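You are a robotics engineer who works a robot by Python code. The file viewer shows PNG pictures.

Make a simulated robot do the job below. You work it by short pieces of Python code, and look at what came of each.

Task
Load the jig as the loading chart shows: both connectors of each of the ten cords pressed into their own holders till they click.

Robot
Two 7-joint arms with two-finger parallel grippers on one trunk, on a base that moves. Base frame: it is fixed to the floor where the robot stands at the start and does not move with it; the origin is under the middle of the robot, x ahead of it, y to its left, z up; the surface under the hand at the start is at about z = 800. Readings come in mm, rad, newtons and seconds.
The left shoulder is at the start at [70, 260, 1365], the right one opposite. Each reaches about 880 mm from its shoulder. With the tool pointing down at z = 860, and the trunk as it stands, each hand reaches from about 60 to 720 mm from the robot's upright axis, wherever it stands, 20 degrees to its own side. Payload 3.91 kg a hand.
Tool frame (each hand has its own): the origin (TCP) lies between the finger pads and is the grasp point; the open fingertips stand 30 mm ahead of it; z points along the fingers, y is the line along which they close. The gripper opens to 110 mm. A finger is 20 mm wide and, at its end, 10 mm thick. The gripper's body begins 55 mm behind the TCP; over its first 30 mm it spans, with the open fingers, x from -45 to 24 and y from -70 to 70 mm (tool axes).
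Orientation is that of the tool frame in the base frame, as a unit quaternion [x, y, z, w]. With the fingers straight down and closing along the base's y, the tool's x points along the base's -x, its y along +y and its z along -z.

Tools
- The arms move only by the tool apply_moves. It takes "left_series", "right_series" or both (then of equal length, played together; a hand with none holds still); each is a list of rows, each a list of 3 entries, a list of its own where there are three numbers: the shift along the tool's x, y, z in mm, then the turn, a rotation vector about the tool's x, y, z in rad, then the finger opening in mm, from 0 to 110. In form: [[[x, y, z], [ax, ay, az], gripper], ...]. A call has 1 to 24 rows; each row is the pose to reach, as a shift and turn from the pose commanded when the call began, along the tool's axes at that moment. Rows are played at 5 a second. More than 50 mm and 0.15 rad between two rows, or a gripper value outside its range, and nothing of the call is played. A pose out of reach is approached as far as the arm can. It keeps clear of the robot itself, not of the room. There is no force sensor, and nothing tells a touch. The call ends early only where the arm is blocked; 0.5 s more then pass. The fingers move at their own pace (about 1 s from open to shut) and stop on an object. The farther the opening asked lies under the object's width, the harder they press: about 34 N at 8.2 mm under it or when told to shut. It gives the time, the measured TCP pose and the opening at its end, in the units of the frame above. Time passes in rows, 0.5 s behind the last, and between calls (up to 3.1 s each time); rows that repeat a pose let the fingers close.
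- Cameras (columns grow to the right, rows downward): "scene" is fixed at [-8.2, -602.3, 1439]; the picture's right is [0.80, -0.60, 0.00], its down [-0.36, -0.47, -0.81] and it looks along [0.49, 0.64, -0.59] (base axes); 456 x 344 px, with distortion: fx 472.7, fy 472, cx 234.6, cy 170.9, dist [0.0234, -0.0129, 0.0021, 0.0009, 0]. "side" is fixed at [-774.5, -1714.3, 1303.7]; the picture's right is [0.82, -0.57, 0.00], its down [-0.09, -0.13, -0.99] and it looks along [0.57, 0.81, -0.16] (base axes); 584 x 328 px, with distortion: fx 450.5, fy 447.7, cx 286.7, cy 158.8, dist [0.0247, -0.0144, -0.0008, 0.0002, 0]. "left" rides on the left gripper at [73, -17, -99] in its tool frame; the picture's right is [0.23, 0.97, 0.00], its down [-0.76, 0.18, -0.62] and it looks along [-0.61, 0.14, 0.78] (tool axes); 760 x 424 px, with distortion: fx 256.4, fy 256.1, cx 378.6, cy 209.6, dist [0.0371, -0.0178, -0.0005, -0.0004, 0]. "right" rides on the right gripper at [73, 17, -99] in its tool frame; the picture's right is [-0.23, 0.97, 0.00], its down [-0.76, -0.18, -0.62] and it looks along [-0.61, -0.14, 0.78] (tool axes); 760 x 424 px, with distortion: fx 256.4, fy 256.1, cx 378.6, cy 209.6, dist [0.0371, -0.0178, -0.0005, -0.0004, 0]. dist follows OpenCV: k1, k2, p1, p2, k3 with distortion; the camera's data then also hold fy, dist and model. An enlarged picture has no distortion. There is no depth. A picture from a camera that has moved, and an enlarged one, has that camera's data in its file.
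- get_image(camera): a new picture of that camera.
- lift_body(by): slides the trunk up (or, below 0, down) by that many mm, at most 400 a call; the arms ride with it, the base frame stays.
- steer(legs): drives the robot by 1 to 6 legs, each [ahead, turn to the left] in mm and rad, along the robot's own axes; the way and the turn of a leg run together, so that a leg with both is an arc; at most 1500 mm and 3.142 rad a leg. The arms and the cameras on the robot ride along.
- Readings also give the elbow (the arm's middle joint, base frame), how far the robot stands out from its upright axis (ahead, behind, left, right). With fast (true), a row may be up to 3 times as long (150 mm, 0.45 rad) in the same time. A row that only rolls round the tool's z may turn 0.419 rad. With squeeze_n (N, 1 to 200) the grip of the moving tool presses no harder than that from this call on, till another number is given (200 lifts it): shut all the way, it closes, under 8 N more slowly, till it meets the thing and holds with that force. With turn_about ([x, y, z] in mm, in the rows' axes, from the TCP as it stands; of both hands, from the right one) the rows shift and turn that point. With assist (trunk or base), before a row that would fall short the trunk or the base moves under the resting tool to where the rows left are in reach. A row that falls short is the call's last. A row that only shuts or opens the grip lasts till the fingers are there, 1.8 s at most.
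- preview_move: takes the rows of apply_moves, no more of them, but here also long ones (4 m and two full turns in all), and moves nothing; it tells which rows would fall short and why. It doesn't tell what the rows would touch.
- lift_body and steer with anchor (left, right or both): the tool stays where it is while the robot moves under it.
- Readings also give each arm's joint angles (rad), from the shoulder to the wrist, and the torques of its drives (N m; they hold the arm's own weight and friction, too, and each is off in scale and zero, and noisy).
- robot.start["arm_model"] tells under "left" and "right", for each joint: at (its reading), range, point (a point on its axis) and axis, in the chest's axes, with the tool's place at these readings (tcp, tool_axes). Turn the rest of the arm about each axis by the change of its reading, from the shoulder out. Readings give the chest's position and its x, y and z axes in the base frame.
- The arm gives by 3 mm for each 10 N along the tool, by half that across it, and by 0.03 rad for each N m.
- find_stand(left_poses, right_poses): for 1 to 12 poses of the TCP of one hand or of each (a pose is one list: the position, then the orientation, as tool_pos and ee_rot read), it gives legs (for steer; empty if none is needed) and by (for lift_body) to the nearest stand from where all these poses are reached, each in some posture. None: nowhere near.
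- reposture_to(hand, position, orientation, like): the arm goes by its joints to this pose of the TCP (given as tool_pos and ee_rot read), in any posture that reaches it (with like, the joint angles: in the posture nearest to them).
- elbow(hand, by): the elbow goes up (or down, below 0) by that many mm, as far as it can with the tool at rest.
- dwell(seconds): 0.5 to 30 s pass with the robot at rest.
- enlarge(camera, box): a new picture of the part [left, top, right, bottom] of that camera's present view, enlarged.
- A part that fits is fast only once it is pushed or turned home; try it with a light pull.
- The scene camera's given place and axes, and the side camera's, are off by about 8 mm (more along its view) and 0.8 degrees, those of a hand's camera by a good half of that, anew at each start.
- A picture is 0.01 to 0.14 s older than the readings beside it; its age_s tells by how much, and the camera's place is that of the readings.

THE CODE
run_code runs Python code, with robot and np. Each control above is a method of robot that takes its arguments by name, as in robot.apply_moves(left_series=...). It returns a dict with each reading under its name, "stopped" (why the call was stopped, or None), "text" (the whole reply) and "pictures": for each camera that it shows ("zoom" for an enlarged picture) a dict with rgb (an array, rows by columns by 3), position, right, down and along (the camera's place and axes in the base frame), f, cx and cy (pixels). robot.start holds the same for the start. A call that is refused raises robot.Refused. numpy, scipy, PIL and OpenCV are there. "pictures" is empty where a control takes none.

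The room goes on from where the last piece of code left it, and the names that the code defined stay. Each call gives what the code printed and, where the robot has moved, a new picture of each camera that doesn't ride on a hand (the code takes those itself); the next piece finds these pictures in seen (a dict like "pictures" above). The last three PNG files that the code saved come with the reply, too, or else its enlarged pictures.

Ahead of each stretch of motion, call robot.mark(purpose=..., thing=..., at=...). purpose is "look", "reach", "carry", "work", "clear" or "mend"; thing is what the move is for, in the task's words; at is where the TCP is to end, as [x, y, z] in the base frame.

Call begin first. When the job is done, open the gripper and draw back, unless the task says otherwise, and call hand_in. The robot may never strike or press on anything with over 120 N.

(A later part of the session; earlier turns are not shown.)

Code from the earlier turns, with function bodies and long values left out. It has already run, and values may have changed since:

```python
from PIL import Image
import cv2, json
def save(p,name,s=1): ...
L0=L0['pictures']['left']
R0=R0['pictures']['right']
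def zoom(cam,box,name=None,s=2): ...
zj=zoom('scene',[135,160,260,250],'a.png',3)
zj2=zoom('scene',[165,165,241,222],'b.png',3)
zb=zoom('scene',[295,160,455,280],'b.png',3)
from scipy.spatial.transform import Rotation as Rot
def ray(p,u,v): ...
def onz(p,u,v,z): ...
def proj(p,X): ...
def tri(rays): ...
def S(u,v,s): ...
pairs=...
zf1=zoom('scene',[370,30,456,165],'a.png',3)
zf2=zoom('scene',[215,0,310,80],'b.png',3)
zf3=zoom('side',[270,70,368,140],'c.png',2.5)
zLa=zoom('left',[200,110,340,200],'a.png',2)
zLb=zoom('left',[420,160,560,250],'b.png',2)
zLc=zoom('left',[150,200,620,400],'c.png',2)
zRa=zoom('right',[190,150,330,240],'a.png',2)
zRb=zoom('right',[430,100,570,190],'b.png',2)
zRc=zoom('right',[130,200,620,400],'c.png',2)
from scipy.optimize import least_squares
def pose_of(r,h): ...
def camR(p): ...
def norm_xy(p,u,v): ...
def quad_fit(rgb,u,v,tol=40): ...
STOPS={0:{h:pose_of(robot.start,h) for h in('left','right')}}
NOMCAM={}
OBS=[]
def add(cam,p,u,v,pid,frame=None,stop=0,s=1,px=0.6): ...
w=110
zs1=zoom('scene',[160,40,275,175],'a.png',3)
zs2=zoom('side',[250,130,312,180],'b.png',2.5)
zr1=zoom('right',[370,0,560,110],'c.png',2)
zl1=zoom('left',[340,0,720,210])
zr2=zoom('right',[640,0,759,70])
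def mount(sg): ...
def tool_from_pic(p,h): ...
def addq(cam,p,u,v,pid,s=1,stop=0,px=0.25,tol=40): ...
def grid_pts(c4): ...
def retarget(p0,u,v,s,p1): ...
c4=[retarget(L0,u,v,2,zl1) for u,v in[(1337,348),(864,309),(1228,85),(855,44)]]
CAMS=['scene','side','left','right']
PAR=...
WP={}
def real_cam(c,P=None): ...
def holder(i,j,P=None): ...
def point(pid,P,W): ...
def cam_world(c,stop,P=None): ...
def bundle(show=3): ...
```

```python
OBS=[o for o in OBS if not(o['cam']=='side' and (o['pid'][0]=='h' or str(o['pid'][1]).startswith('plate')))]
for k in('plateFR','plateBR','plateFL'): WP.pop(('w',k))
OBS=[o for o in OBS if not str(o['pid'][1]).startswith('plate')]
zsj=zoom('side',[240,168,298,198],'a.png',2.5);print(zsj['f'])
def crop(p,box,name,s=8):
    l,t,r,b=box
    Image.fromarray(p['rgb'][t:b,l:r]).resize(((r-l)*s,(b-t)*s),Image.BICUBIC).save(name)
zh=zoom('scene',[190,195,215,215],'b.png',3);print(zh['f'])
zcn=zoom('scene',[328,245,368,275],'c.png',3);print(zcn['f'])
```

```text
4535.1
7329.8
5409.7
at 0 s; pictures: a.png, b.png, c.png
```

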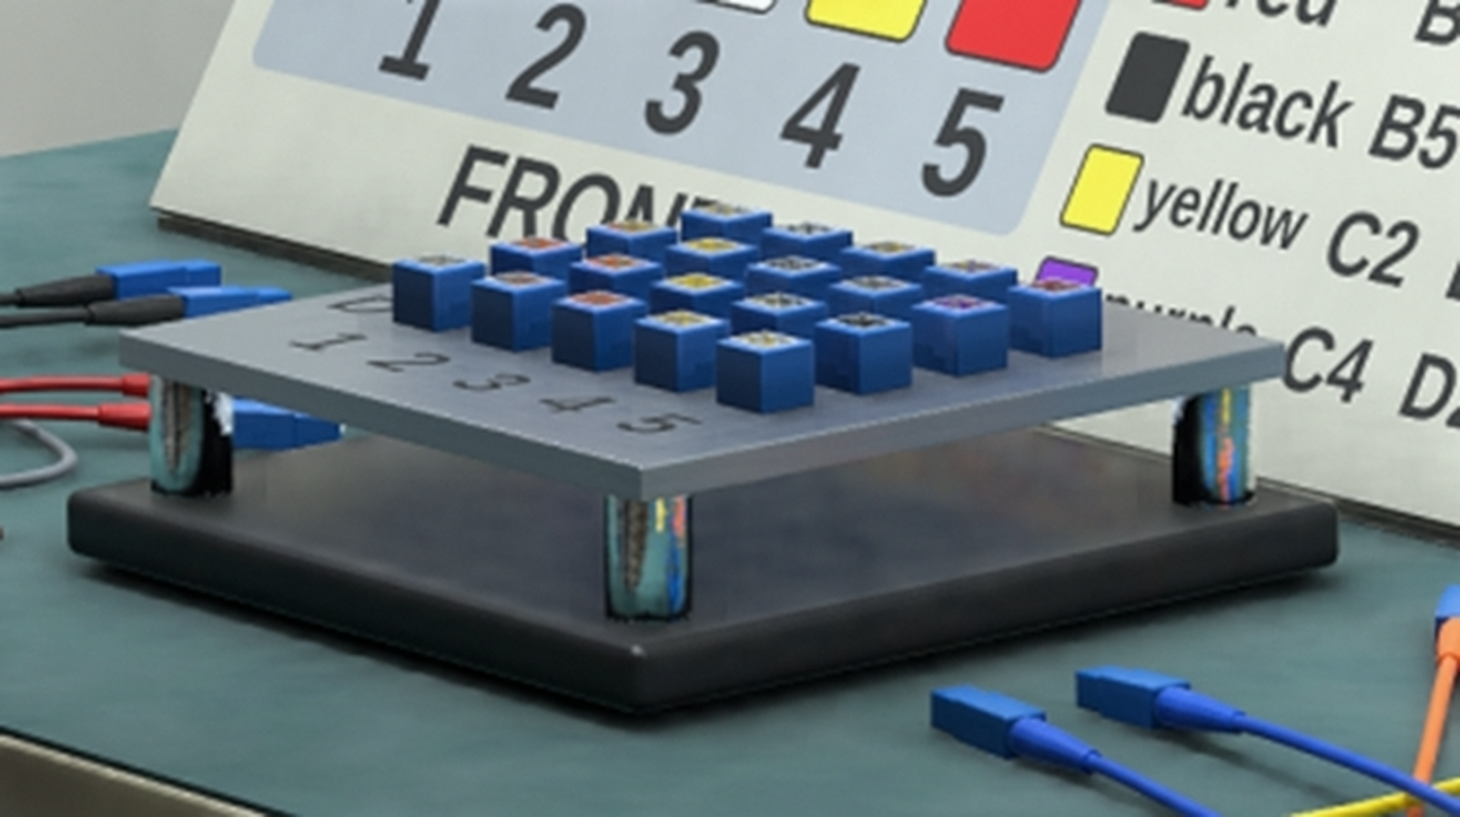

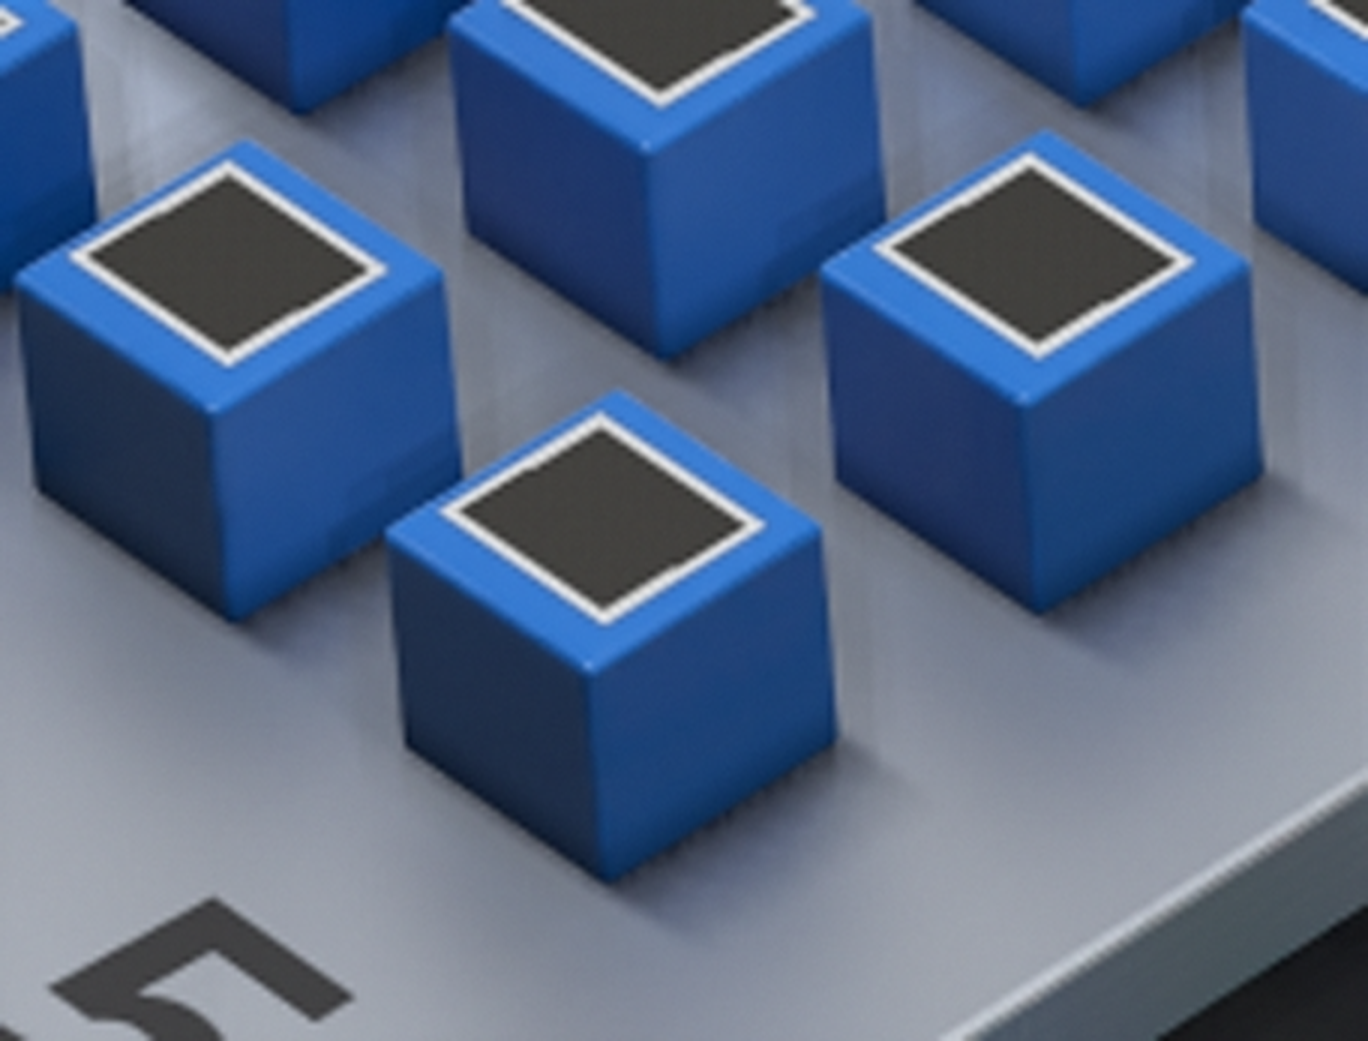

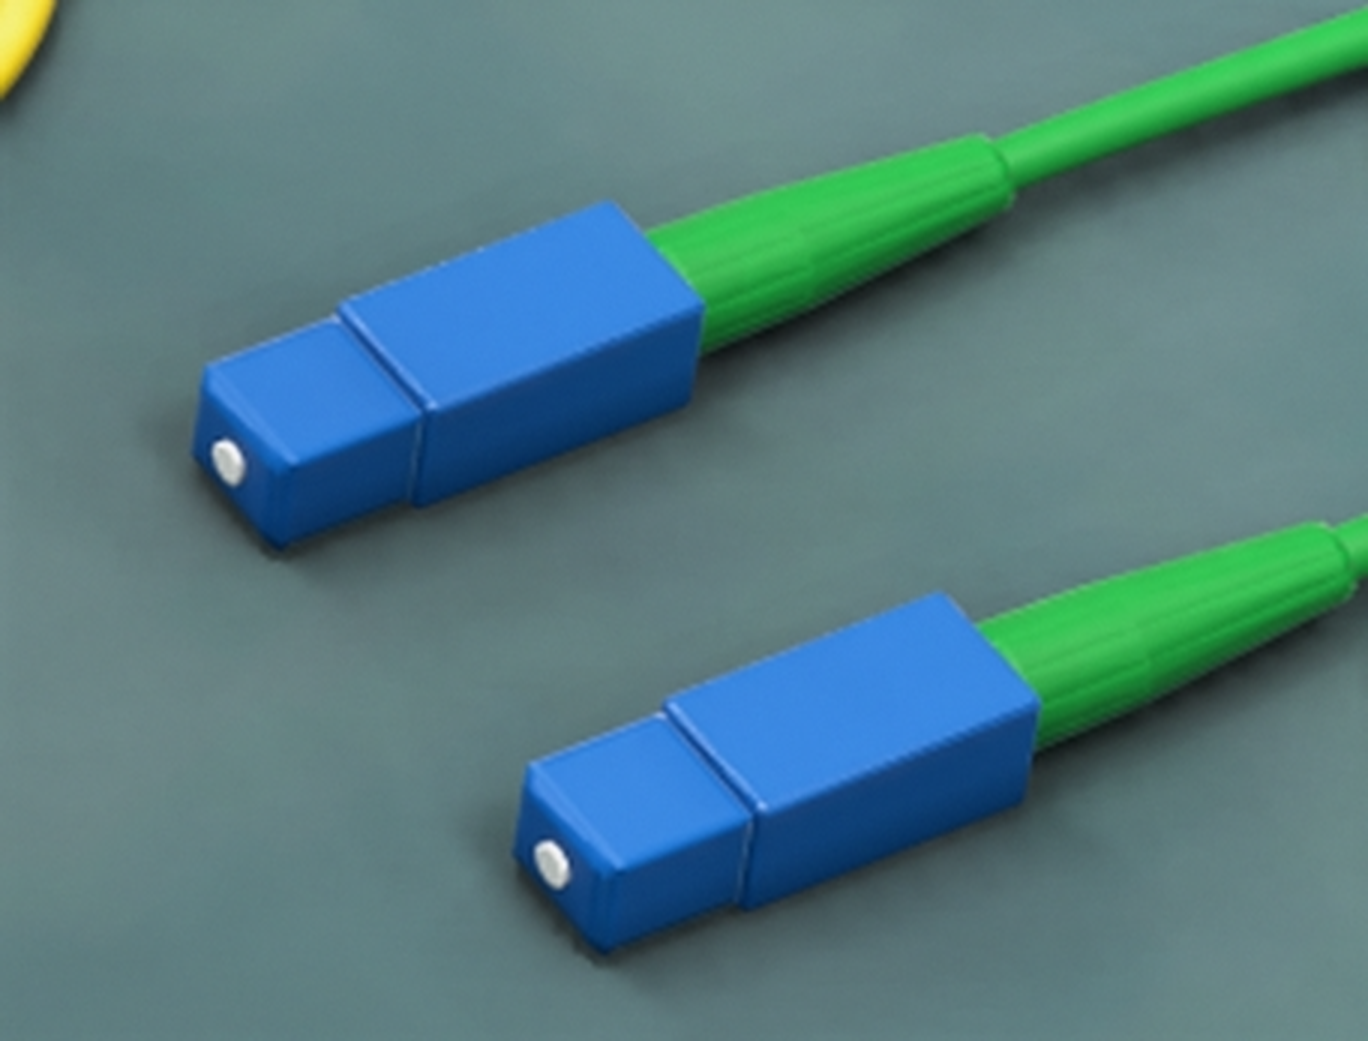

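```python
for (i,j),(u,v) in {(3,4):(765,340),(3,0):(438,261),(0,4):(1056,285),(0,0):(727,210),(3,2):(599,299),(1,4):(961,302),(2,4):(864,320),(3,3):(681,318)}.items(): add('side',zsj,u,v,('h',i,j),s=2.5,px=0.7)
for k,(a,b) in {'plateFR':((596,775),(642,470)),'plateBR':((1251,362),(1284,343)),'plateFL':((64,382),(120,334))}.items():
    add('scene',zj,*a,('w',k),s=3);add('side',zsj,*b,('w',k),s=2.5)
bundle()
for k in('plateFR','plateBR','plateFL','gr1','yel1'): print(k,WP[('w',k)])
def fix(p,cam):
    q=dict(p);t,R=real_cam(cam)
    if cam in('left','right'):
        tt,Rt=tool_from_pic(p,cam);t=tt+Rt@t;R=Rt@R
    q['position']=t;q['right'],q['down'],q['along']=R[:,0],R[:,1],R[:,2];return q
np.set_printoptions(precision=2)
zz=PAR['jig'][2];p=fix(zh,'scene')
for nm,pts,z in(('outer',[(388,528),(617,388),(822,523),(590,668)],zz-0.7),('white',[(438,511),(601,410),(767,524),(604,627)],zz),('dark',[(458,511),(601,425),(746,523),(604,611)],zz)):
    Q=np.array([onz(p,*S(u,v,3),z) for u,v in pts]);print(nm,Q.mean(0),[np.linalg.norm(Q[i]-Q[i-1]).round(2) for i in range(4)])
print(holder(3,4))
p=fix(zcn,'scene')
for z in(805.6,):
    Q=np.array([onz(p,*S(u,v,3),z) for u,v in [(340,305),(610,200),(706,303),(430,410)]]);print(Q,[np.linalg.norm(Q[i]-Q[i-1]).round(2) for i in range(4)])
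    N=np.array([onz(p,*S(u,v,3),z-0.4) for u,v in [(206,369),(337,317),(421,412),(290,468)]]);print(N,[np.linalg.norm(N[i]-N[i-1]).round(2) for i in range(4)])
    for h in (7,8,9): print(h,(proj(p,Q[2]-[0,0,h])[0]+.5)*3-.5,(proj(p,N[3]-[0,0,h])[0]+.5)*3-.5)
    print(onz(p,*S(1005,170,3),801.6),onz(p,*S(227,462,3),801.6))
p=fix(zh,'scene');c=onz(p,*S(590,668,3),zz-0.7)
for h in (11,12,13): print(h,(proj(p,c-[0,0,h])[0]+.5)*3-.5)
```

```text
rms 0.3667251784237934
cam [-0.3757, 2.4178, 2.7063, 0.0226, 0.0135, 0.0023, 1.7272, -1.5849, -4.0595, -0.0016, -0.0017, -0.0011, -0.1131, 0.139, 1.0605, -0.0006, 0.0056, 0.0076, -7.1258, 0.2536, 2.9196, -0.0039, 0.004, -0.0062] 
   sd [1.297, 0.388, 1.132, 0.001, 0.001, 0.001, 3.05, 1.665, 2.047, 0.001, 0.002, 0.001, 0.296, 0.1, 0.753, 0.001, 0.002, 0.001, 0.276, 0.091, 0.749, 0.001, 0.002, 0.001]
tip [9.6661, 29.8711, 0.8297] 
   sd [0.087, 0.681, 0.156]
scr [23.4146, -64.2151, 46.0866, 25.3085] 
   sd [0.235, 0.734, 0.145, 0.088]
jig [409.2215, 114.8512, 858.5825, 0.128, 24.0524, 24.0733] 
   sd [0.485, 0.524, 0.887, 0.001, 0.043, 0.037]
chart [570.3821, 363.1991, 1003.2666, 0.0014, 0.5236, 0.1319, 44.1228, 46.5553] 
   sd [0.304, 0.323, 0.765, 0.001, 0.002, 0.001, 0.06, 0.055]
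plateFR [304.5 -18.8 844.9]
plateBR [461.   -0.3 846.1]
plateFL [284.1 134.7 845.5]
gr1 [ 492.3 -211.2  803. ]
yel1 [ 265.5 -174.3  803.6]
outer [350.2   10.28 857.88] [np.float64(12.86), np.float64(12.64), np.float64(12.81), np.float64(12.84)]
white [350.01  10.05 858.58] [np.float64(10.62), np.float64(9.05), np.float64(10.59), np.float64(9.07)]
dark [350.02  10.08 858.58] [np.float64(9.25), np.float64(7.82), np.float64(9.17), np.float64(7.83)]
[349.94  10.14 858.58]
[[ 503.11 -208.94  805.6 ]
 [ 520.28 -212.51  805.6 ]
 [ 518.54 -220.93  805.6 ]
 [ 501.15 -217.23  805.6 ]] [np.float64(8.52), np.float64(17.54), np.float64(8.6), np.float64(17.78)]
[[ 494.35 -207.55  805.2 ]
 [ 502.65 -209.21  805.2 ]
 [ 500.98 -216.8   805.2 ]
 [ 492.53 -215.32  805.2 ]] [np.float64(7.98), np.float64(8.47), np.float64(7.77), np.float64(8.58)]
7 [691.   395.25] [276.81 560.38]
8 [688.87 408.36] [274.94 573.51]
9 [686.74 421.46] [273.07 586.62]
[ 542.08 -221.77  801.6 ] [ 493.05 -210.77  801.6 ]
11 [607.62 871.34]
12 [609.21 889.68]
13 [610.8  908.01]
at 0 s; pictures: none, as the robot has not moved
```

```python
import time
ZT=799.6
def look(cam,box=None):
    p=robot.get_image(camera=cam)['pictures'][cam] if box is None else zoom(cam,box)
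    return fix(p,cam)
def topdown(name,xr=(180,800),yr=(-380,520),z=803,res=1.7,tiles=None,marks=()):
    xs=np.arange(xr[1],xr[0],-1/res);ys=np.arange(yr[1],yr[0],-1/res)
    X,Y=np.meshgrid(xs,ys,indexing='ij');P=np.stack([X.ravel(),Y.ravel(),np.full(X.size,z)],1)
    out=np.zeros(X.shape+(3,),np.uint8)
    for box in tiles or [[l,t,l+160,t+121] for t in(112,222) for l in(0,148,295)]:
        p=look('scene',box);uv=proj(p,P).astype(np.float32).reshape(X.shape+(2,))
        im=cv2.remap(p['rgb'],uv[...,0],uv[...,1],cv2.INTER_CUBIC)
        m=(uv[...,0]>1)&(uv[...,0]<p['rgb'].shape[1]-2)&(uv[...,1]>1)&(uv[...,1]<p['rgb'].shape[0]-2)
        out[m]=im[m]
    for x in range(int(np.ceil(xr[0]/100))*100,xr[1],100):
        r=int((xr[1]-x)*res);out[r,::6]=255;cv2.putText(out,str(x),(2,r-3),0,0.5,(255,255,0),1)
    for y in range(int(np.ceil(yr[0]/100))*100,yr[1],100):
        c=min(int((yr[1]-y)*res),out.shape[1]-1);out[::6,c]=255;cv2.putText(out,str(y),(c+2,14),0,0.5,(255,255,0),1)
    for m in marks: cv2.circle(out,(int((yr[1]-m[1])*res),int((xr[1]-m[0])*res)),2,(255,0,255),-1)
    Image.fromarray(out).save(name)
topdown('a.png',marks=[holder(i,j) for i in range(4) for j in range(5)])
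```

```text
at 0 s; pictures: a.png
```

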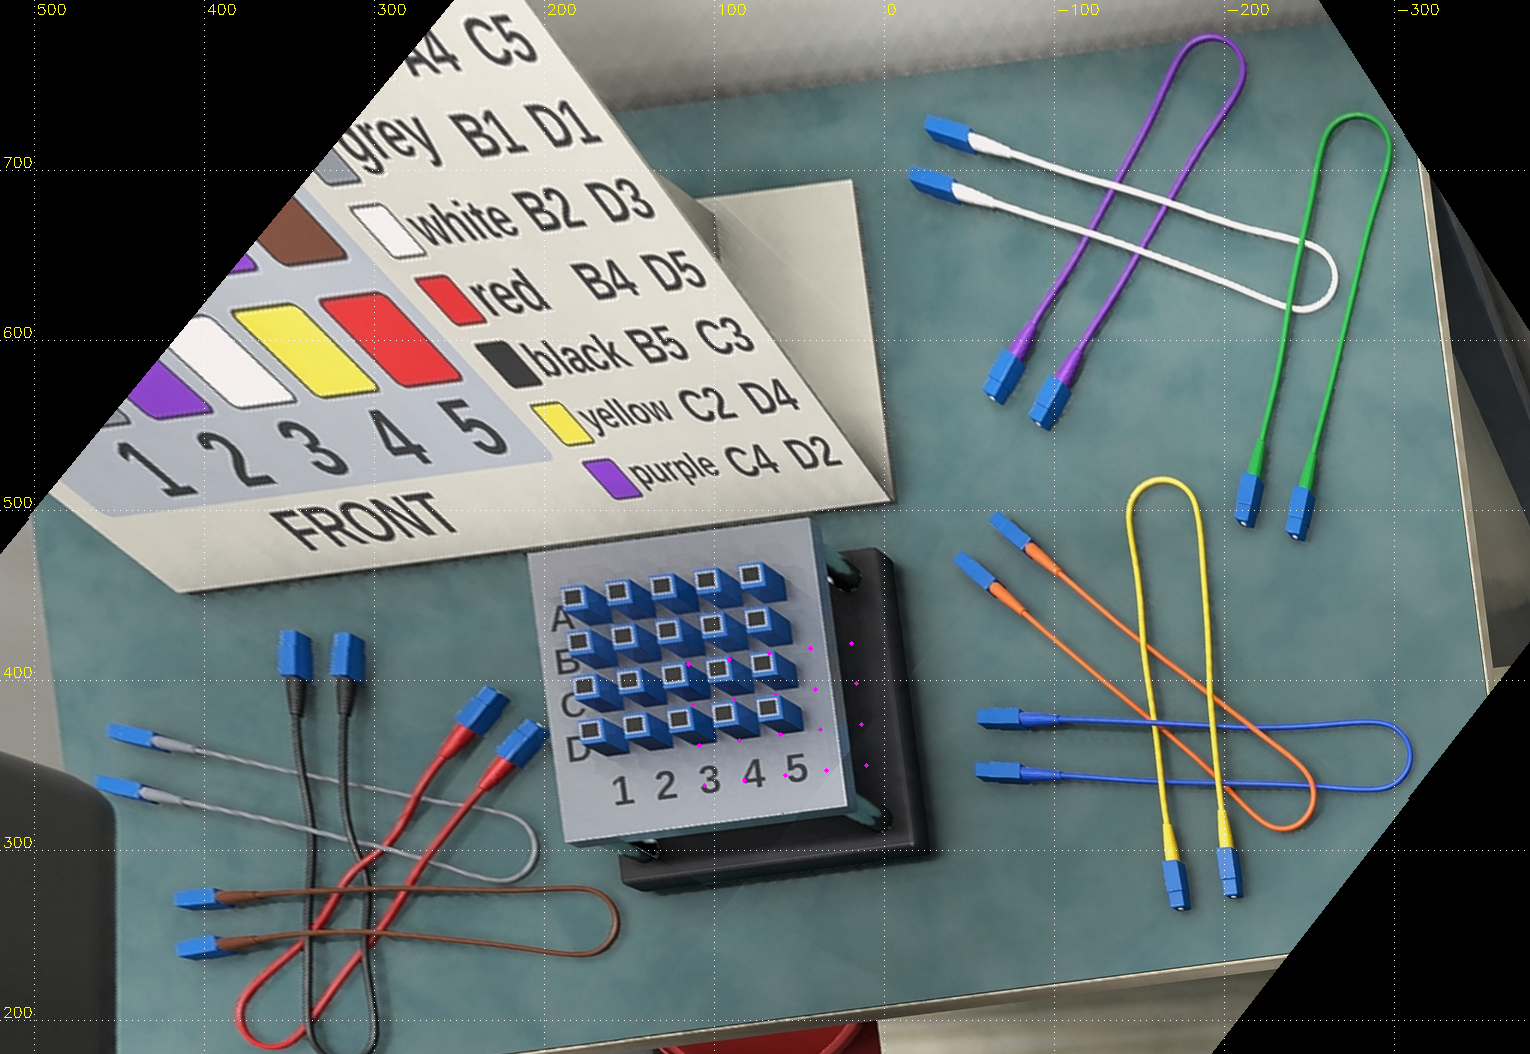

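```python
AM=robot.start['arm_model']
def rodr(a,t):
    K=np.array([[0,-a[2],a[1]],[a[2],0,-a[0]],[-a[1],a[0],0]]);return np.eye(3)+np.sin(t)*K+(1-np.cos(t))*K@K
ARM={h:dict(at=np.array(AM[h]['at']),rng=np.array(AM[h]['range']),pt=np.array(AM[h]['point']),ax=np.array([np.array(a)/np.linalg.norm(a) for a in AM[h]['axis']]),tcp=np.array(AM[h]['tcp']),R=np.array(AM[h]['tool_axes']).T) for h in('left','right')}
def fk(h,q,zc=1365.):
    A=ARM[h];R=np.eye(3);t=np.array([0,0,zc]);pts=[];axs=[]
    for i in range(7):
        pts.append(R@A['pt'][i]+t);axs.append(R@A['ax'][i])
        Ri=rodr(A['ax'][i],q[i]-A['at'][i]);t=t+R@(A['pt'][i]-Ri@A['pt'][i]);R=R@Ri
    return R@A['tcp']+t,R@A['R'],np.array(pts),np.array(axs)
def ik(h,p,R,q0,zc=1365.,it=60,mar=0.02):
    A=ARM[h];q=np.array(q0,float);lo=A['rng'][:,0]+mar;hi=A['rng'][:,1]-mar
    for _ in range(it):
        t,Rt,pts,axs=fk(h,q,zc)
        e=np.r_[(p-t)/300,Rot.from_matrix(R@Rt.T).as_rotvec()]
        if np.linalg.norm(e)<5e-4: return q,0.
        J=np.vstack([np.cross(axs,t-pts).T/300,axs.T]);free=np.ones(7,bool)
        for _ in range(3):
            Jf=J*free;dq=Jf.T@np.linalg.solve(Jf@Jf.T+1e-3*np.eye(6),e)
            bad=((q<=lo+1e-9)&(dq<0))|((q>=hi-1e-9)&(dq>0))
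            if not bad.any(): break
            free&=~bad
        dq*=min(1,0.4/max(abs(dq).max(),1e-9));q=np.clip(q+dq,lo,hi)
    return q,float(np.linalg.norm(e))
UP=np.array([0,0,1.])
def conn_frame(yaw):
    n=np.array([np.cos(yaw),np.sin(yaw),0]);return np.stack([n,np.cross(UP,n),UP],1)   # x nose, y width, z up
def grip_R(th,mode):
    # tool axes in the connector frame; mode +1: camera above at the pick, -1: camera above at the jig
    z=np.array([np.cos(th),0,-np.sin(th)]);x=mode*np.array([np.sin(th),0,np.cos(th)])
    return np.stack([x,np.cross(z,x),z],1)
def grip_t(th,mode,s0=-23.,h0=-2.6):
    # connector origin: centre of the nose's end face; lowest fingertip corner at (s0,0,h0)
    G=grip_R(th,mode);return np.array([s0,0,h0])-G@np.array([-10*mode,0,30])
def holder_frame():
    a=PAR['jig'][3];f=-np.array([np.cos(a),np.sin(a),0]);n=-UP;return np.stack([n,np.cross(f,n),f],1)
CON={'green':(493,-211,168),'purple':(567,-63,151),'white':(727,-22,75),'orange':(473,-42,50),'blue':(378,-55,89),'yellow':(266,-175,186),'black':(428,347,0),'red':(393,228,-36),'grey':(370,457,78),'brown':(271,416,90)}
rng=np.random.default_rng(0)
def sols(h,p,R,zc,n=14):
    out=[];A=ARM[h]
    for k in range(n):
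        q0=A['at']+rng.normal(size=7)*[.5,.4,.6,.4,.6,.8,0];q0[6]=rng.uniform(-3,3)
        q,e=ik(h,p,R,np.clip(q0,A['rng'][:,0],A['rng'][:,1]),zc)
        if e==0: out.append(q)
    return out
def margin(h,q): r=ARM[h]['rng'];return np.minimum(q-r[:,0],r[:,1]-q).min()
th=np.radians(45)
for zc in(1365,1250):
  print('chest',zc)
  for k,(x,y,a) in list(CON.items())+[('jigL',(0,0,0)),('jigR',(0,0,0))]:
    h='left' if (y>100 or k=='jigL') else 'right'
    C=conn_frame(np.radians(a));o=np.array([x,y,803.4])
    if k[:3]=='jig': C=holder_frame();o=holder(1,2)
    s=sols(h,o+C@grip_t(th,-1),C@grip_R(th,-1),zc)
    if s:
        q=max(s,key=lambda q:margin(h,q));print(k,h,len(s),q,fk(h,q,zc)[2][3].round(),fk(h,q,zc)[2][4].round())
    else: print(k,h,'none')
```

```text
chest 1365
green right none
purple right none
white right none
orange right 11 [ 0.36  0.52 -1.1   1.69 -0.29 -0.58  0.7 ] [ 202. -423. 1049.] [ 339. -244.  987.]
blue right 11 [ 0.61  0.65 -1.37  1.66 -0.61 -0.12  0.54] [ 258. -464. 1106.] [ 379. -287. 1012.]
yellow right 13 [ 1.17  0.15 -2.24  1.33 -1.14  0.48 -0.5 ] [ 411. -293. 1202.] [ 461. -137. 1034.]
black left 10 [ 0.22  0.98 -1.42  1.89  0.63 -0.77  1.01] [ 126.  556. 1134.] [197. 393. 983.]
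red left 9 [-0.37  0.37  0.    1.9  -0.7  -0.54  0.33] [ -28.  399. 1025.] [202. 382. 984.]
grey left 13 [ 0.45  0.79 -1.54  1.75  0.77 -1.82  1.89] [ 195.  507. 1105.] [271. 333. 966.]
brown left none
jigL left 1 [ 0.35  0.19 -1.17  1.92 -1.34 -1.94 -0.54] [ 210.  305. 1015.] [ 291.   89. 1054.]
jigR right 5 [ 0.9  -0.04 -2.21  1.77  0.6  -1.69 -1.6 ] [ 353. -219. 1116.] [ 247.  -32. 1022.]
chest 1250
green right none
purple right none
white right 10 [ 1.29  0.08 -2.22  0.53 -0.09  0.71  1.41] [ 428. -264. 1125.] [ 625. -209. 1011.]
orange right 8 [ 0.38  0.52 -0.83  2.01 -0.77 -0.82  1.03] [ 215. -427.  942.] [ 362. -249.  980.]
blue right 9 [ 0.81  0.75 -1.4   2.01 -0.72 -0.21  0.86] [ 289. -497. 1050.] [ 386. -288. 1009.]
yellow right 13 [ 1.43  0.25 -2.2   1.74 -1.11  0.53 -0.25] [ 436. -330. 1180.] [ 456. -145. 1037.]
black left 6 [ 0.59  1.15 -1.78  2.26  0.77 -1.    0.97] [ 165.  594. 1095.] [201. 401. 967.]
red left 11 [ 0.97  1.1  -2.18  2.28  0.46 -0.69  0.93] [ 221.  585. 1125.] [226. 398. 985.]
grey left none
brown left none
jigL left none
jigR right 1 [ 1.18 -0.16 -2.28  2.04  0.95 -1.99 -1.78] [ 404. -177. 1090.] [254. -24. 998.]
at 0 s; pictures: none, as the robot has not moved
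```

```python
def brodr(a,t):
    K=np.array([[0,-a[2],a[1]],[a[2],0,-a[0]],[-a[1],a[0],0]]);return np.eye(3)+np.sin(t)[:,None,None]*K+(1-np.cos(t))[:,None,None]*(K@K)
def bfk(h,Q):
    A=ARM[h];N=len(Q);R=np.tile(np.eye(3),(N,1,1));t=np.zeros((N,3));pts=[];axs=[]
    for i in range(7):
        pts.append(R@A['pt'][i]+t);axs.append(R@A['ax'][i])
        Ri=brodr(A['ax'][i],Q[:,i]-A['at'][i]);t=t+np.einsum('nij,nj->ni',R,A['pt'][i]-Ri@A['pt'][i]);R=R@Ri
    return R@A['tcp']+t,R@A['R'],np.stack(pts,1),np.stack(axs,1)
def bik(h,P,RR,Q,it=45,mar=0.03):
    A=ARM[h];lo=A['rng'][:,0]+mar;hi=A['rng'][:,1]-mar;Q=np.clip(Q,lo,hi)
    for k in range(it):
        t,Rt,pts,axs=bfk(h,Q)
        e=np.concatenate([(P-t)/300,Rot.from_matrix(RR@Rt.transpose(0,2,1)).as_rotvec()],1)
        J=np.concatenate([np.cross(axs,t[:,None]-pts)/300,axs],2).transpose(0,2,1);free=np.ones(Q.shape)
        for _ in range(2):
            Jf=J*free[:,None];dq=np.einsum('nij,ni->nj',Jf,np.linalg.solve(Jf@Jf.transpose(0,2,1)+1e-3*np.eye(6),e[...,None])[...,0])
            free=free*~(((Q<=lo+1e-9)&(dq<0))|((Q>=hi-1e-9)&(dq>0)))
        dq*=np.minimum(1,0.4/np.maximum(abs(dq).max(1),1e-9))[:,None];Q=np.clip(Q+dq,lo,hi)
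    return Q,np.linalg.norm(e,axis=1),pts
def Rz(a): return rodr(UP,a)
AJ=0.128;EX=np.array([np.cos(AJ),np.sin(AJ),0]);EY=np.array([-np.sin(AJ),np.cos(AJ),0])
WALL=np.array([785,-250,0])@EX
def reach_table(items,stands,n=24):
    # items: (hand,p,R); stands: (bx,by,heading,zc) -> best joint margin, with room checks
    out=np.full((len(items),len(stands)),-1.);best={}
    for h in('left','right'):
        idx=[(a,b) for a,it_ in enumerate(items) if it_[0]==h for b in range(len(stands))]
        if not idx: continue
        P=[];RR=[]
        for a,b in idx:
            s=stands[b];B=Rz(s[2]);P.append(B.T@(items[a][1]-[s[0],s[1],s[3]]));RR.append(B.T@items[a][2])
        P=np.repeat(P,n,0);RR=np.repeat(RR,n,0)
        Q=np.array([.9,.5,-1.5,1.5,0,0,0])+rng.normal(size=(len(P),7))*[.5,.4,.7,.4,.7,.9,1.3]
        Q,e,pts=bik(h,P,RR,Q);r=ARM[h]['rng'];m=np.minimum(Q-r[:,0],r[:,1]-Q).min(1);m[e>2e-3]=-1
        for k,(a,b) in enumerate(idx):
            s=stands[b];sl=slice(k*n,k*n+n);W=pts[sl]@Rz(s[2]).T+[s[0],s[1],s[3]];mm=m[sl].copy()
            mm[(W[:,3:6]@EX).max(1)>WALL-60]=-1;mm[W[:,3:5,2].min(1)<900]=-1
            out[a,b]=mm.max();best[a,b]=Q[sl][mm.argmax()]
    return out,best
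def items_for(th,mode):
    it_=[];nm=[]
    for k,(x,y,a) in CON.items():
        C=conn_frame(np.radians(a));it_.append(('left' if y>100 else 'right',np.array([x,y,803.4])+C@grip_t(th,mode),C@grip_R(th,mode)));nm.append(k[:5])
    C=holder_frame()
    for h in('left','right'):
        for ij in((0,0),(3,0),(3,4)):
            it_.append((h,holder(*ij)+C@grip_t(th,mode),C@grip_R(th,mode)));nm.append(h[0]+'ABCD'[ij[0]]+str(ij[1]+1))
    return it_,nm
t0=time.time()
stands=[(bx,0,0,zc) for bx in(0,-80,-160) for zc in(1430,1330,1230,1130)]
for thd,mode in((45,-1),(55,-1),(45,1)):
    it_,nm=items_for(np.radians(thd),mode);out,_=reach_table(it_,stands,14)
    print(thd,mode,' '*14,' '.join('%5s'%k for k in nm))
    for b,s in enumerate(stands): print('%-20s'%(s,),' '.join('%5.2f'%v if v>=0 else '    -' for v in out[:,b]))
print(time.time()-t0)
```

```text
45 -1                green purpl white orang  blue yello black   red  grey brown   lA1   lD1   lD5   rA1   rD1   rD5
(0, 0, 0, 1430)          -     -     -  0.89  0.97  0.28  0.86  0.84  0.38  0.12  0.40  0.22  0.23  0.28  0.23  0.32
(0, 0, 0, 1330)          -     -     -  0.73  0.74  0.33  0.51  0.49  0.06     -  0.20     -  0.03  0.31  0.15  0.15
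(0, 0, 0, 1230)          -     -  0.51  0.46  0.45  0.28  0.19  0.17     -     -     -     -     -  0.06     -     -
(0, 0, 0, 1130)          -     -  0.65  0.23  0.24  0.39     -     -     -     -     -     -     -     -     -     -
(-80, 0, 0, 1430)        -     -     -  0.79  0.83  0.03  1.01  0.99  0.48  0.22  0.58  0.41  0.40  0.30  0.31  0.44
(-80, 0, 0, 1330)        -     -     -  0.90  0.82  0.16  0.65  0.65  0.13     -  0.39  0.21  0.17  0.36  0.31  0.35
(-80, 0, 0, 1230)        -     -     -  0.69  0.71  0.24  0.37  0.35     -     -  0.16     -     -  0.26  0.10  0.12
(-80, 0, 0, 1130)        -     -     -  0.50  0.51  0.20  0.15  0.13     -     -  0.12     -     -  0.03     -     -
(-160, 0, 0, 1430)       -     -     -  0.63  0.65     -  1.08  1.10  0.63  0.32  0.75  0.63  0.52  0.26  0.33  0.57
(-160, 0, 0, 1330)       -     -     -  0.82  0.84     -  0.85  0.85  0.28  0.03  0.58  0.40  0.35  0.34  0.39  0.56
(-160, 0, 0, 1230)       -     -     -  0.91  0.79  0.03  0.60  0.59  0.05  0.04  0.32  0.17  0.12  0.30  0.27  0.31
(-160, 0, 0, 1130)       -     -     -  0.79  0.71  0.07  0.41  0.39  0.03  0.03  0.26  0.12  0.06  0.10  0.03  0.15
55 -1                green purpl white orang  blue yello black   red  grey brown   lA1   lD1   lD5   rA1   rD1   rD5
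(0, 0, 0, 1430)          -     -     -  0.85  0.85  0.37  0.81  0.77  0.51  0.24  0.25  0.08  0.14  0.21  0.13  0.23
(0, 0, 0, 1330)       0.17     -     -  0.73  0.68  0.31  0.47  0.45  0.23  0.04  0.08  0.30  0.17  0.25  0.13  0.21
(0, 0, 0, 1230)       0.11  0.03  0.36  0.48  0.42  0.34  0.19  0.15  0.04     -     -     -     -  0.03     -  0.08
(0, 0, 0, 1130)       0.14     -  0.53  0.28  0.22  0.35     -     -     -     -     -     -     -     -     -     -
(-80, 0, 0, 1430)        -     -     -  0.74  0.82  0.21  0.98  0.95  0.59  0.32  0.34  0.28  0.31  0.25  0.23  0.12
(-80, 0, 0, 1330)        -     -     -  0.86  0.84  0.33  0.67  0.63  0.26  0.09  0.31  0.30  0.11  0.30  0.28  0.28
(-80, 0, 0, 1230)        -     -     -  0.61  0.67  0.30  0.41  0.36  0.08  0.06  0.14     -     -  0.28  0.09  0.11
(-80, 0, 0, 1130)        -     -     -  0.56  0.49  0.37  0.21  0.15  0.04  0.05     -     -     -  0.09     -     -
(-160, 0, 0, 1430)       -     -     -  0.57  0.65  0.23  1.12  1.08  0.67  0.15  0.60  0.30  0.41  0.21  0.27  0.51
(-160, 0, 0, 1330)       -     -     -  0.74  0.71  0.10  0.89  0.85  0.34  0.17  0.54  0.32  0.31  0.33  0.33  0.51
(-160, 0, 0, 1230)       -     -     -  0.62  0.74  0.23  0.65  0.60  0.08  0.11  0.35  0.15  0.12  0.37  0.30  0.34
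(-160, 0, 0, 1130)       -     -     -  0.72  0.58  0.17  0.44  0.43  0.03  0.06  0.16     -     -  0.30  0.11  0.14
45 1                green purpl white orang  blue yello black   red  grey brown   lA1   lD1   lD5   rA1   rD1   rD5
(0, 0, 0, 1430)          -     -     -  0.71  0.51  0.27  0.87  0.69  0.38  0.17  0.30  0.30  0.23  0.27  0.24  0.36
(0, 0, 0, 1330)          -     -     -  0.71  0.47  0.06  0.51  0.48  0.14     -  0.20  0.18  0.07  0.28  0.15  0.15
(0, 0, 0, 1230)          -     -  0.52  0.44  0.46  0.13  0.19  0.17     -     -     -     -     -  0.08     -     -
(0, 0, 0, 1130)          -     -  0.52  0.23  0.24     -     -     -     -     -     -     -     -     -     -     -
(-80, 0, 0, 1430)        -     -     -  0.79  0.57  0.03  1.01  0.65  0.52  0.21  0.54  0.41  0.40  0.30  0.31  0.45
(-80, 0, 0, 1330)        -     -     -  0.88  0.58  0.09  0.65  0.63  0.20     -  0.39  0.21  0.17  0.36  0.33  0.35
(-80, 0, 0, 1230)        -     -     -  0.68  0.70  0.25  0.37  0.35     -     -  0.16     -     -  0.26  0.10  0.12
(-80, 0, 0, 1130)        -     -     -  0.50  0.52  0.09  0.15  0.13     -     -  0.03     -     -  0.03     -     -
(-160, 0, 0, 1430)       -     -     -  0.63  0.40     -  1.11  0.89  0.66  0.31  0.75  0.58  0.52  0.26  0.29  0.57
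(-160, 0, 0, 1330)       -     -     -  0.82  0.59     -  0.85  0.84  0.29  0.06  0.58  0.39  0.35  0.33  0.37  0.57
(-160, 0, 0, 1230)       -     -     -  0.91  0.79  0.03  0.59  0.57  0.08  0.03  0.32  0.17  0.12  0.32  0.28  0.31
(-160, 0, 0, 1130)       -     -     -  0.79  0.79  0.11  0.41  0.39  0.05  0.03  0.04  0.06  0.06  0.06  0.03  0.03
8.534231185913086
at 0 s; pictures: none, as the robot has not moved
```

```python
# connector frame: origin at centre of nose end face, x out of the nose, y width, z up
DIM=dict(ln=9.3,wn=8.3,hn=6.9,lb=18.,wb=8.9,hb=7.5,lt=24.,ch=0.6)
def boxes(D=None):
    D=D or DIM
    return [(np.array([-D['ln'],-D['wn']/2,-D['hn']/2]),np.array([-D['ch']*0.5,D['wn']/2,D['hn']/2])),(np.array([-D['ln']-D['lb'],-D['wb']/2,-D['hb']/2]),np.array([-D['ln'],D['wb']/2,D['hb']/2]))]
def box_edges(lo,hi):
    E=[]
    for ax in range(3):
        a,b=[k for k in range(3) if k!=ax]
        for sa in(0,1):
            for sb in(0,1):
                p=np.zeros(3);p[a]=(lo,hi)[sa][a];p[b]=(lo,hi)[sb][b];q=p.copy();p[ax]=lo[ax];q[ax]=hi[ax];E.append((p,q))
    return E
def hit(o,P,lo,hi,eps=0.03):
    d=P-o;d=np.where(abs(d)<1e-9,1e-9,d);t1=(lo+eps-o)/d;t2=(hi-eps-o)/d
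    tn=np.minimum(t1,t2).max(1);tf=np.maximum(t1,t2).min(1);return (tn<tf)&(tn<1)&(tf>0)
def finger_boxes(w,g=0.4):
    B=[]
    for s in(1,-1):
        for (z0,z1,t) in((2,30,10.5),(-55,2,17)):
            y=sorted([s*(w/2-0.1),s*(w/2+t+g)]);B.append((np.array([-10-g,y[0],z0]),np.array([10+g,y[1],z1+g])))
    B.append((np.array([-25,-70,-120.]),np.array([25,70,-54.])));return B
def samples(D=None,n=9):
    P=[];T=[];ID=[]
    for bi,(lo,hi) in enumerate(boxes(D)):
        for ei,(p,q) in enumerate(box_edges(lo,hi)):
            if bi==0 and p[0]==q[0]==lo[0]: continue
            for t in np.linspace(.14,.86,n): P.append(p+(q-p)*t);T.append((q-p)/np.linalg.norm(q-p));ID.append(bi*12+ei)
    return np.array(P),np.array(T),np.array(ID)
def visible(p,o,C,P,occ=()):
    cam=C.T@(p['position']-o);v=np.ones(len(P),bool);L=DIM['ln']+DIM['lb']
    for lo,hi in boxes()+[(np.array([-L-10,-3.4,-3.4]),np.array([-L-.1,3.4,3.4])),(np.array([-L-24,-2.8,-2.8]),np.array([-L-10,2.8,2.8]))]: v&=~hit(cam,P,lo,hi)
    W=o+P@C.T
    for (t,R,bs) in occ:
        for lo,hi in bs: v&=~hit(R.T@(p['position']-t),(W-t)@R,lo,hi)
    uv=proj(p,W);H,Wd=p['rgb'].shape[:2]
    return v&(uv[:,0]>3)&(uv[:,0]<Wd-4)&(uv[:,1]>3)&(uv[:,1]<H-4)
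def pxmm(p,o): return p['f']/((o-p['position'])@p['along'])
def blueness(rgb):
    f=rgb.astype(np.float32)+4;r,g,b=f[...,0],f[...,1],f[...,2]
    return np.clip(((b-r)/(b+r)-0.28)/0.14,0,1)*np.clip(((b-g)/(b+g)-0.10)/0.08,0,1)*np.clip(((g-r)/(b-r+1e-3)-0.20)/0.08,0,1)*np.clip((b-45)/25,0,1)
def sil(p,o,C,sh=4):
    m=np.zeros(p['rgb'].shape[:2],np.uint8)
    for lo,hi in boxes():
        V=np.array([[x,y,z] for x in(lo[0],hi[0]) for y in(lo[1],hi[1]) for z in(lo[2],hi[2])]);uv=proj(p,o+V@C.T)
        cv2.fillConvexPoly(m,cv2.convexHull(np.round(uv*16).astype(np.int32)),1,shift=4)
    return m
def edge_search(p,uv,nrm,r,thr=5):
    if 'fl' not in p: p['fl']=cv2.GaussianBlur(p['rgb'].astype(np.float32),(0,0),0.7)
    s=np.arange(-r-1.5,r+1.51,0.25);tg=np.stack([nrm[:,1],-nrm[:,0]],1);prof=0
    for k in(-1.2,0,1.2):
        XY=(uv[:,None]+k*tg[:,None]+s[None,:,None]*nrm[:,None]).astype(np.float32);prof=prof+cv2.remap(p['fl'],XY[...,0],XY[...,1],cv2.INTER_CUBIC)/3
    g=np.linalg.norm(prof[:,6:]-prof[:,:-6],axis=2)/1.5;ss=s[3:-3]
    pk=np.zeros(g.shape,bool);pk[:,1:-1]=(g[:,1:-1]>=g[:,:-2])&(g[:,1:-1]>=g[:,2:])
    sc=g*pk*np.exp(-0.5*(ss/(0.7*r))**2);k=np.clip(sc.argmax(1),1,len(ss)-2);i=np.arange(len(uv))
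    a,b,c=g[i,k-1],g[i,k],g[i,k+1];off=ss[k]+0.25*np.clip((a-c)/(2*np.minimum(a-2*b+c,-1e-6)),-1,1)
    return off,(b>thr)&(sc[i,k]>0),b
def edge_fit(views,posef,x0,prior,radii=(1.2,0.8,0.5,0.35),dims=None):
    # views: list of (picture, occluders); posef(x,k)->(o,C)
    x=np.array(x0,float);x0=x.copy()
    def Dof(x): return DIM if not dims else {**DIM,**{k:DIM[k]+x[len(x)-len(dims)+i] for i,k in enumerate(dims)}}
    for rr in radii:
        M=[];P,T,ID=samples(Dof(x))
        for k,(p,occ) in enumerate(views):
            o,C=posef(x,k);v=visible(p,o,C,samples()[0],occ)
            if v.sum()==0: continue
            uv=proj(p,o+P[v]@C.T);tg=proj(p,o+(P[v]+0.1*T[v])@C.T)-uv;tg/=np.linalg.norm(tg,axis=1)[:,None];nrm=np.stack([-tg[:,1],tg[:,0]],1)
            sc=pxmm(p,o);off,ok,g=edge_search(p,uv,nrm,max(rr*sc,1.5))
            if ok.sum(): M.append((k,np.where(v)[0][ok],(uv+off[:,None]*nrm)[ok],nrm[ok],np.minimum(g[ok]/20,1)/(0.08*sc+0.35)))
        def res(x):
            r=[];P=samples(Dof(x))[0] if dims else P0
            for k,idx,tgt,nrm,w in M:
                o,C=posef(x,k);r.append(((proj(views[k][0],o+P[idx]@C.T)-tgt)*nrm).sum(1)*w)
            return np.concatenate(r+[(x-x0)/prior])
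        P0=P;s=least_squares(res,x,loss='soft_l1',f_scale=0.7,x_scale=prior);x=s.x
    sd=np.sqrt(np.diag(np.linalg.pinv(s.jac.T@s.jac)))
    return x,sd,[len(m[1]) for m in M],float(np.median(abs(s.fun)))
def overlay(p,o,C,occ=(),half=26,size=500,col=(255,255,0),centre=None,extra=()):
    c=proj(p,o+C@np.array([-16,0,0]) if centre is None else centre)[0];s=size/(2*half*pxmm(p,o))
    A=np.array([[s,0,size/2-c[0]*s],[0,s,size/2-c[1]*s]]);im=cv2.warpAffine(p['rgb'],A,(size,size),flags=cv2.INTER_CUBIC)
    P=samples(n=7)[0];v=visible(p,o,C,P,occ)
    if v.any():
        for u in proj(p,o+P[v]@C.T)@A[:,:2].T+A[:,2]: cv2.circle(im,(int(u[0]*16),int(u[1]*16)),18,col,-1,cv2.LINE_AA,4)
    for X in extra:
        for u in proj(p,X)@A[:,:2].T+A[:,2]: cv2.circle(im,(int(u[0]*16),int(u[1]*16)),18,(255,0,80),-1,cv2.LINE_AA,4)
    return im
def sheet(ims,name,cols=3):
    ims=list(ims)
    while len(ims)%cols and len(ims)>cols: ims.append(np.zeros_like(ims[0]))
    Image.fromarray(np.vstack([np.hstack(ims[i:i+cols]) for i in range(0,len(ims),cols)])).save(name)
SIZE={'scene':(456,344),'side':(584,328),'left':(760,424),'right':(760,424)}
def look_at(cam,X,mag=6):
    p=look(cam);u,v=proj(p,X)[0];W,H=SIZE[cam];w,h=W/mag,H/mag
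    l=int(np.clip(u-w/2,0,W-w-1));t=int(np.clip(v-h/2,0,H-h-1));return look(cam,[l,t,l+int(np.ceil(w)),t+int(np.ceil(h))])
def flat_pose(x,k=0): return np.array([x[0],x[1],x[3]]),conn_frame(x[2])@rodr(np.array([0,1.,0]),x[4])@rodr(np.array([1.,0,0]),x[5])
def coarse(p,x,y,yaw,z,roll=0,pitch=0):
    from scipy.optimize import minimize
    b=cv2.GaussianBlur(blueness(p['rgb']),(0,0),1.0)
    def f(v):
        yw=v[2]/20;m=sil(p,*flat_pose([v[0]+14*np.cos(yw),v[1]+14*np.sin(yw),yw,z,pitch,roll]));return -((b-0.5)*m).sum()
    v0=np.array([x-14*np.cos(yaw),y-14*np.sin(yaw),yaw*20]);best=None
    for d in([0,0,0],[3,0,2],[-3,0,-2],[0,3,-2],[0,-3,2]):
        s=minimize(f,v0+d,method='Nelder-Mead',options=dict(initial_simplex=v0+d+np.vstack([np.zeros(3),np.eye(3)*2.5]),xatol=0.05,fatol=0.5))
        if best is None or s.fun<best.fun: best=s
    v=best.x;yw=v[2]/20;return [v[0]+14*np.cos(yw),v[1]+14*np.sin(yw),yw,z,pitch,roll]
ZC=803.4
def find(x,y,yawd,extra=(),roll=0,z=None,pitch=0,prior=(3,3,.2,.05,.002,.002)):
    yaw=np.radians(yawd);z=z or ZC;p=look_at('scene',[x-14*np.cos(yaw),y-14*np.sin(yaw),z])
    x0=coarse(p,x,y,yaw,z,roll,pitch);xx,sd,n,m=edge_fit([(p,())]+list(extra),flat_pose,x0,np.array(prior))
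    print('conn',xx[:2],'yaw %.1f z %.1f pitch %.1f roll %.1f'%(np.degrees(xx[2]),xx[3],np.degrees(xx[4]),np.degrees(xx[5])),n,round(m,2));return xx,p
ims=[]
for (x,y,a) in((493,-211,168),(485,-241,168),(567,-63,151)):
    xx,p=find(x,y,a);pr=look_at('right',flat_pose(xx)[0])
    r=edge_fit([(p,()),(pr,())],flat_pose,list(xx)+[0]*6,np.array([3,3,.2,2,.002,.002]+[.5]*6),dims=['ln','wn','hn','lb','wb','hb']);print(r)
    ims+=[overlay(p,*flat_pose(r[0])),overlay(pr,*flat_pose(r[0]))]
sheet(ims[0::2]+ims[1::2],'a.png')
```

```text
conn [ 491.72 -212.03] yaw 168.2 z 803.4 pitch -0.1 roll -0.0 [119] 0.57
(array([ 492.66, -211.4 ,    2.94,  802.28,   -0.  ,   -0.  ,   -0.1 ,   -0.47,   -0.43,   -0.27,   -0.19,    0.25]), array([0.05, 0.04, 0.  , 0.08, 0.  , 0.  , 0.07, 0.07, 0.13, 0.07, 0.07, 0.14]), [119, 123], 0.4798987146458279)
conn [ 484.02 -242.17] yaw 168.4 z 803.4 pitch -0.2 roll -0.0 [119] 0.45
(array([ 484.74, -241.29,    2.93,  802.01,   -0.  ,   -0.03,    0.11,   -0.67,    0.23,   -0.11,   -0.32,    0.52]), array([0.05, 0.03, 0.  , 0.07, 0.  , 0.01, 0.07, 0.06, 0.17, 0.08, 0.05, 0.15]), [117, 135], 0.4558735586578187)
conn [565.54 -64.04] yaw 151.2 z 803.4 pitch -0.0 roll -0.0 [123] 0.57
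(array([566.05, -62.86,   2.62, 802.3 ,   0.02,  -0.  ,   0.14,  -0.16,  -0.4 ,  -0.15,  -0.09,   0.02]), array([0.06, 0.07, 0.01, 0.12, 0.01, 0.  , 0.07, 0.08, 0.11, 0.08, 0.08, 0.11]), [124, 126], 0.46880069096496635)
at 0 s; pictures: a.png
```

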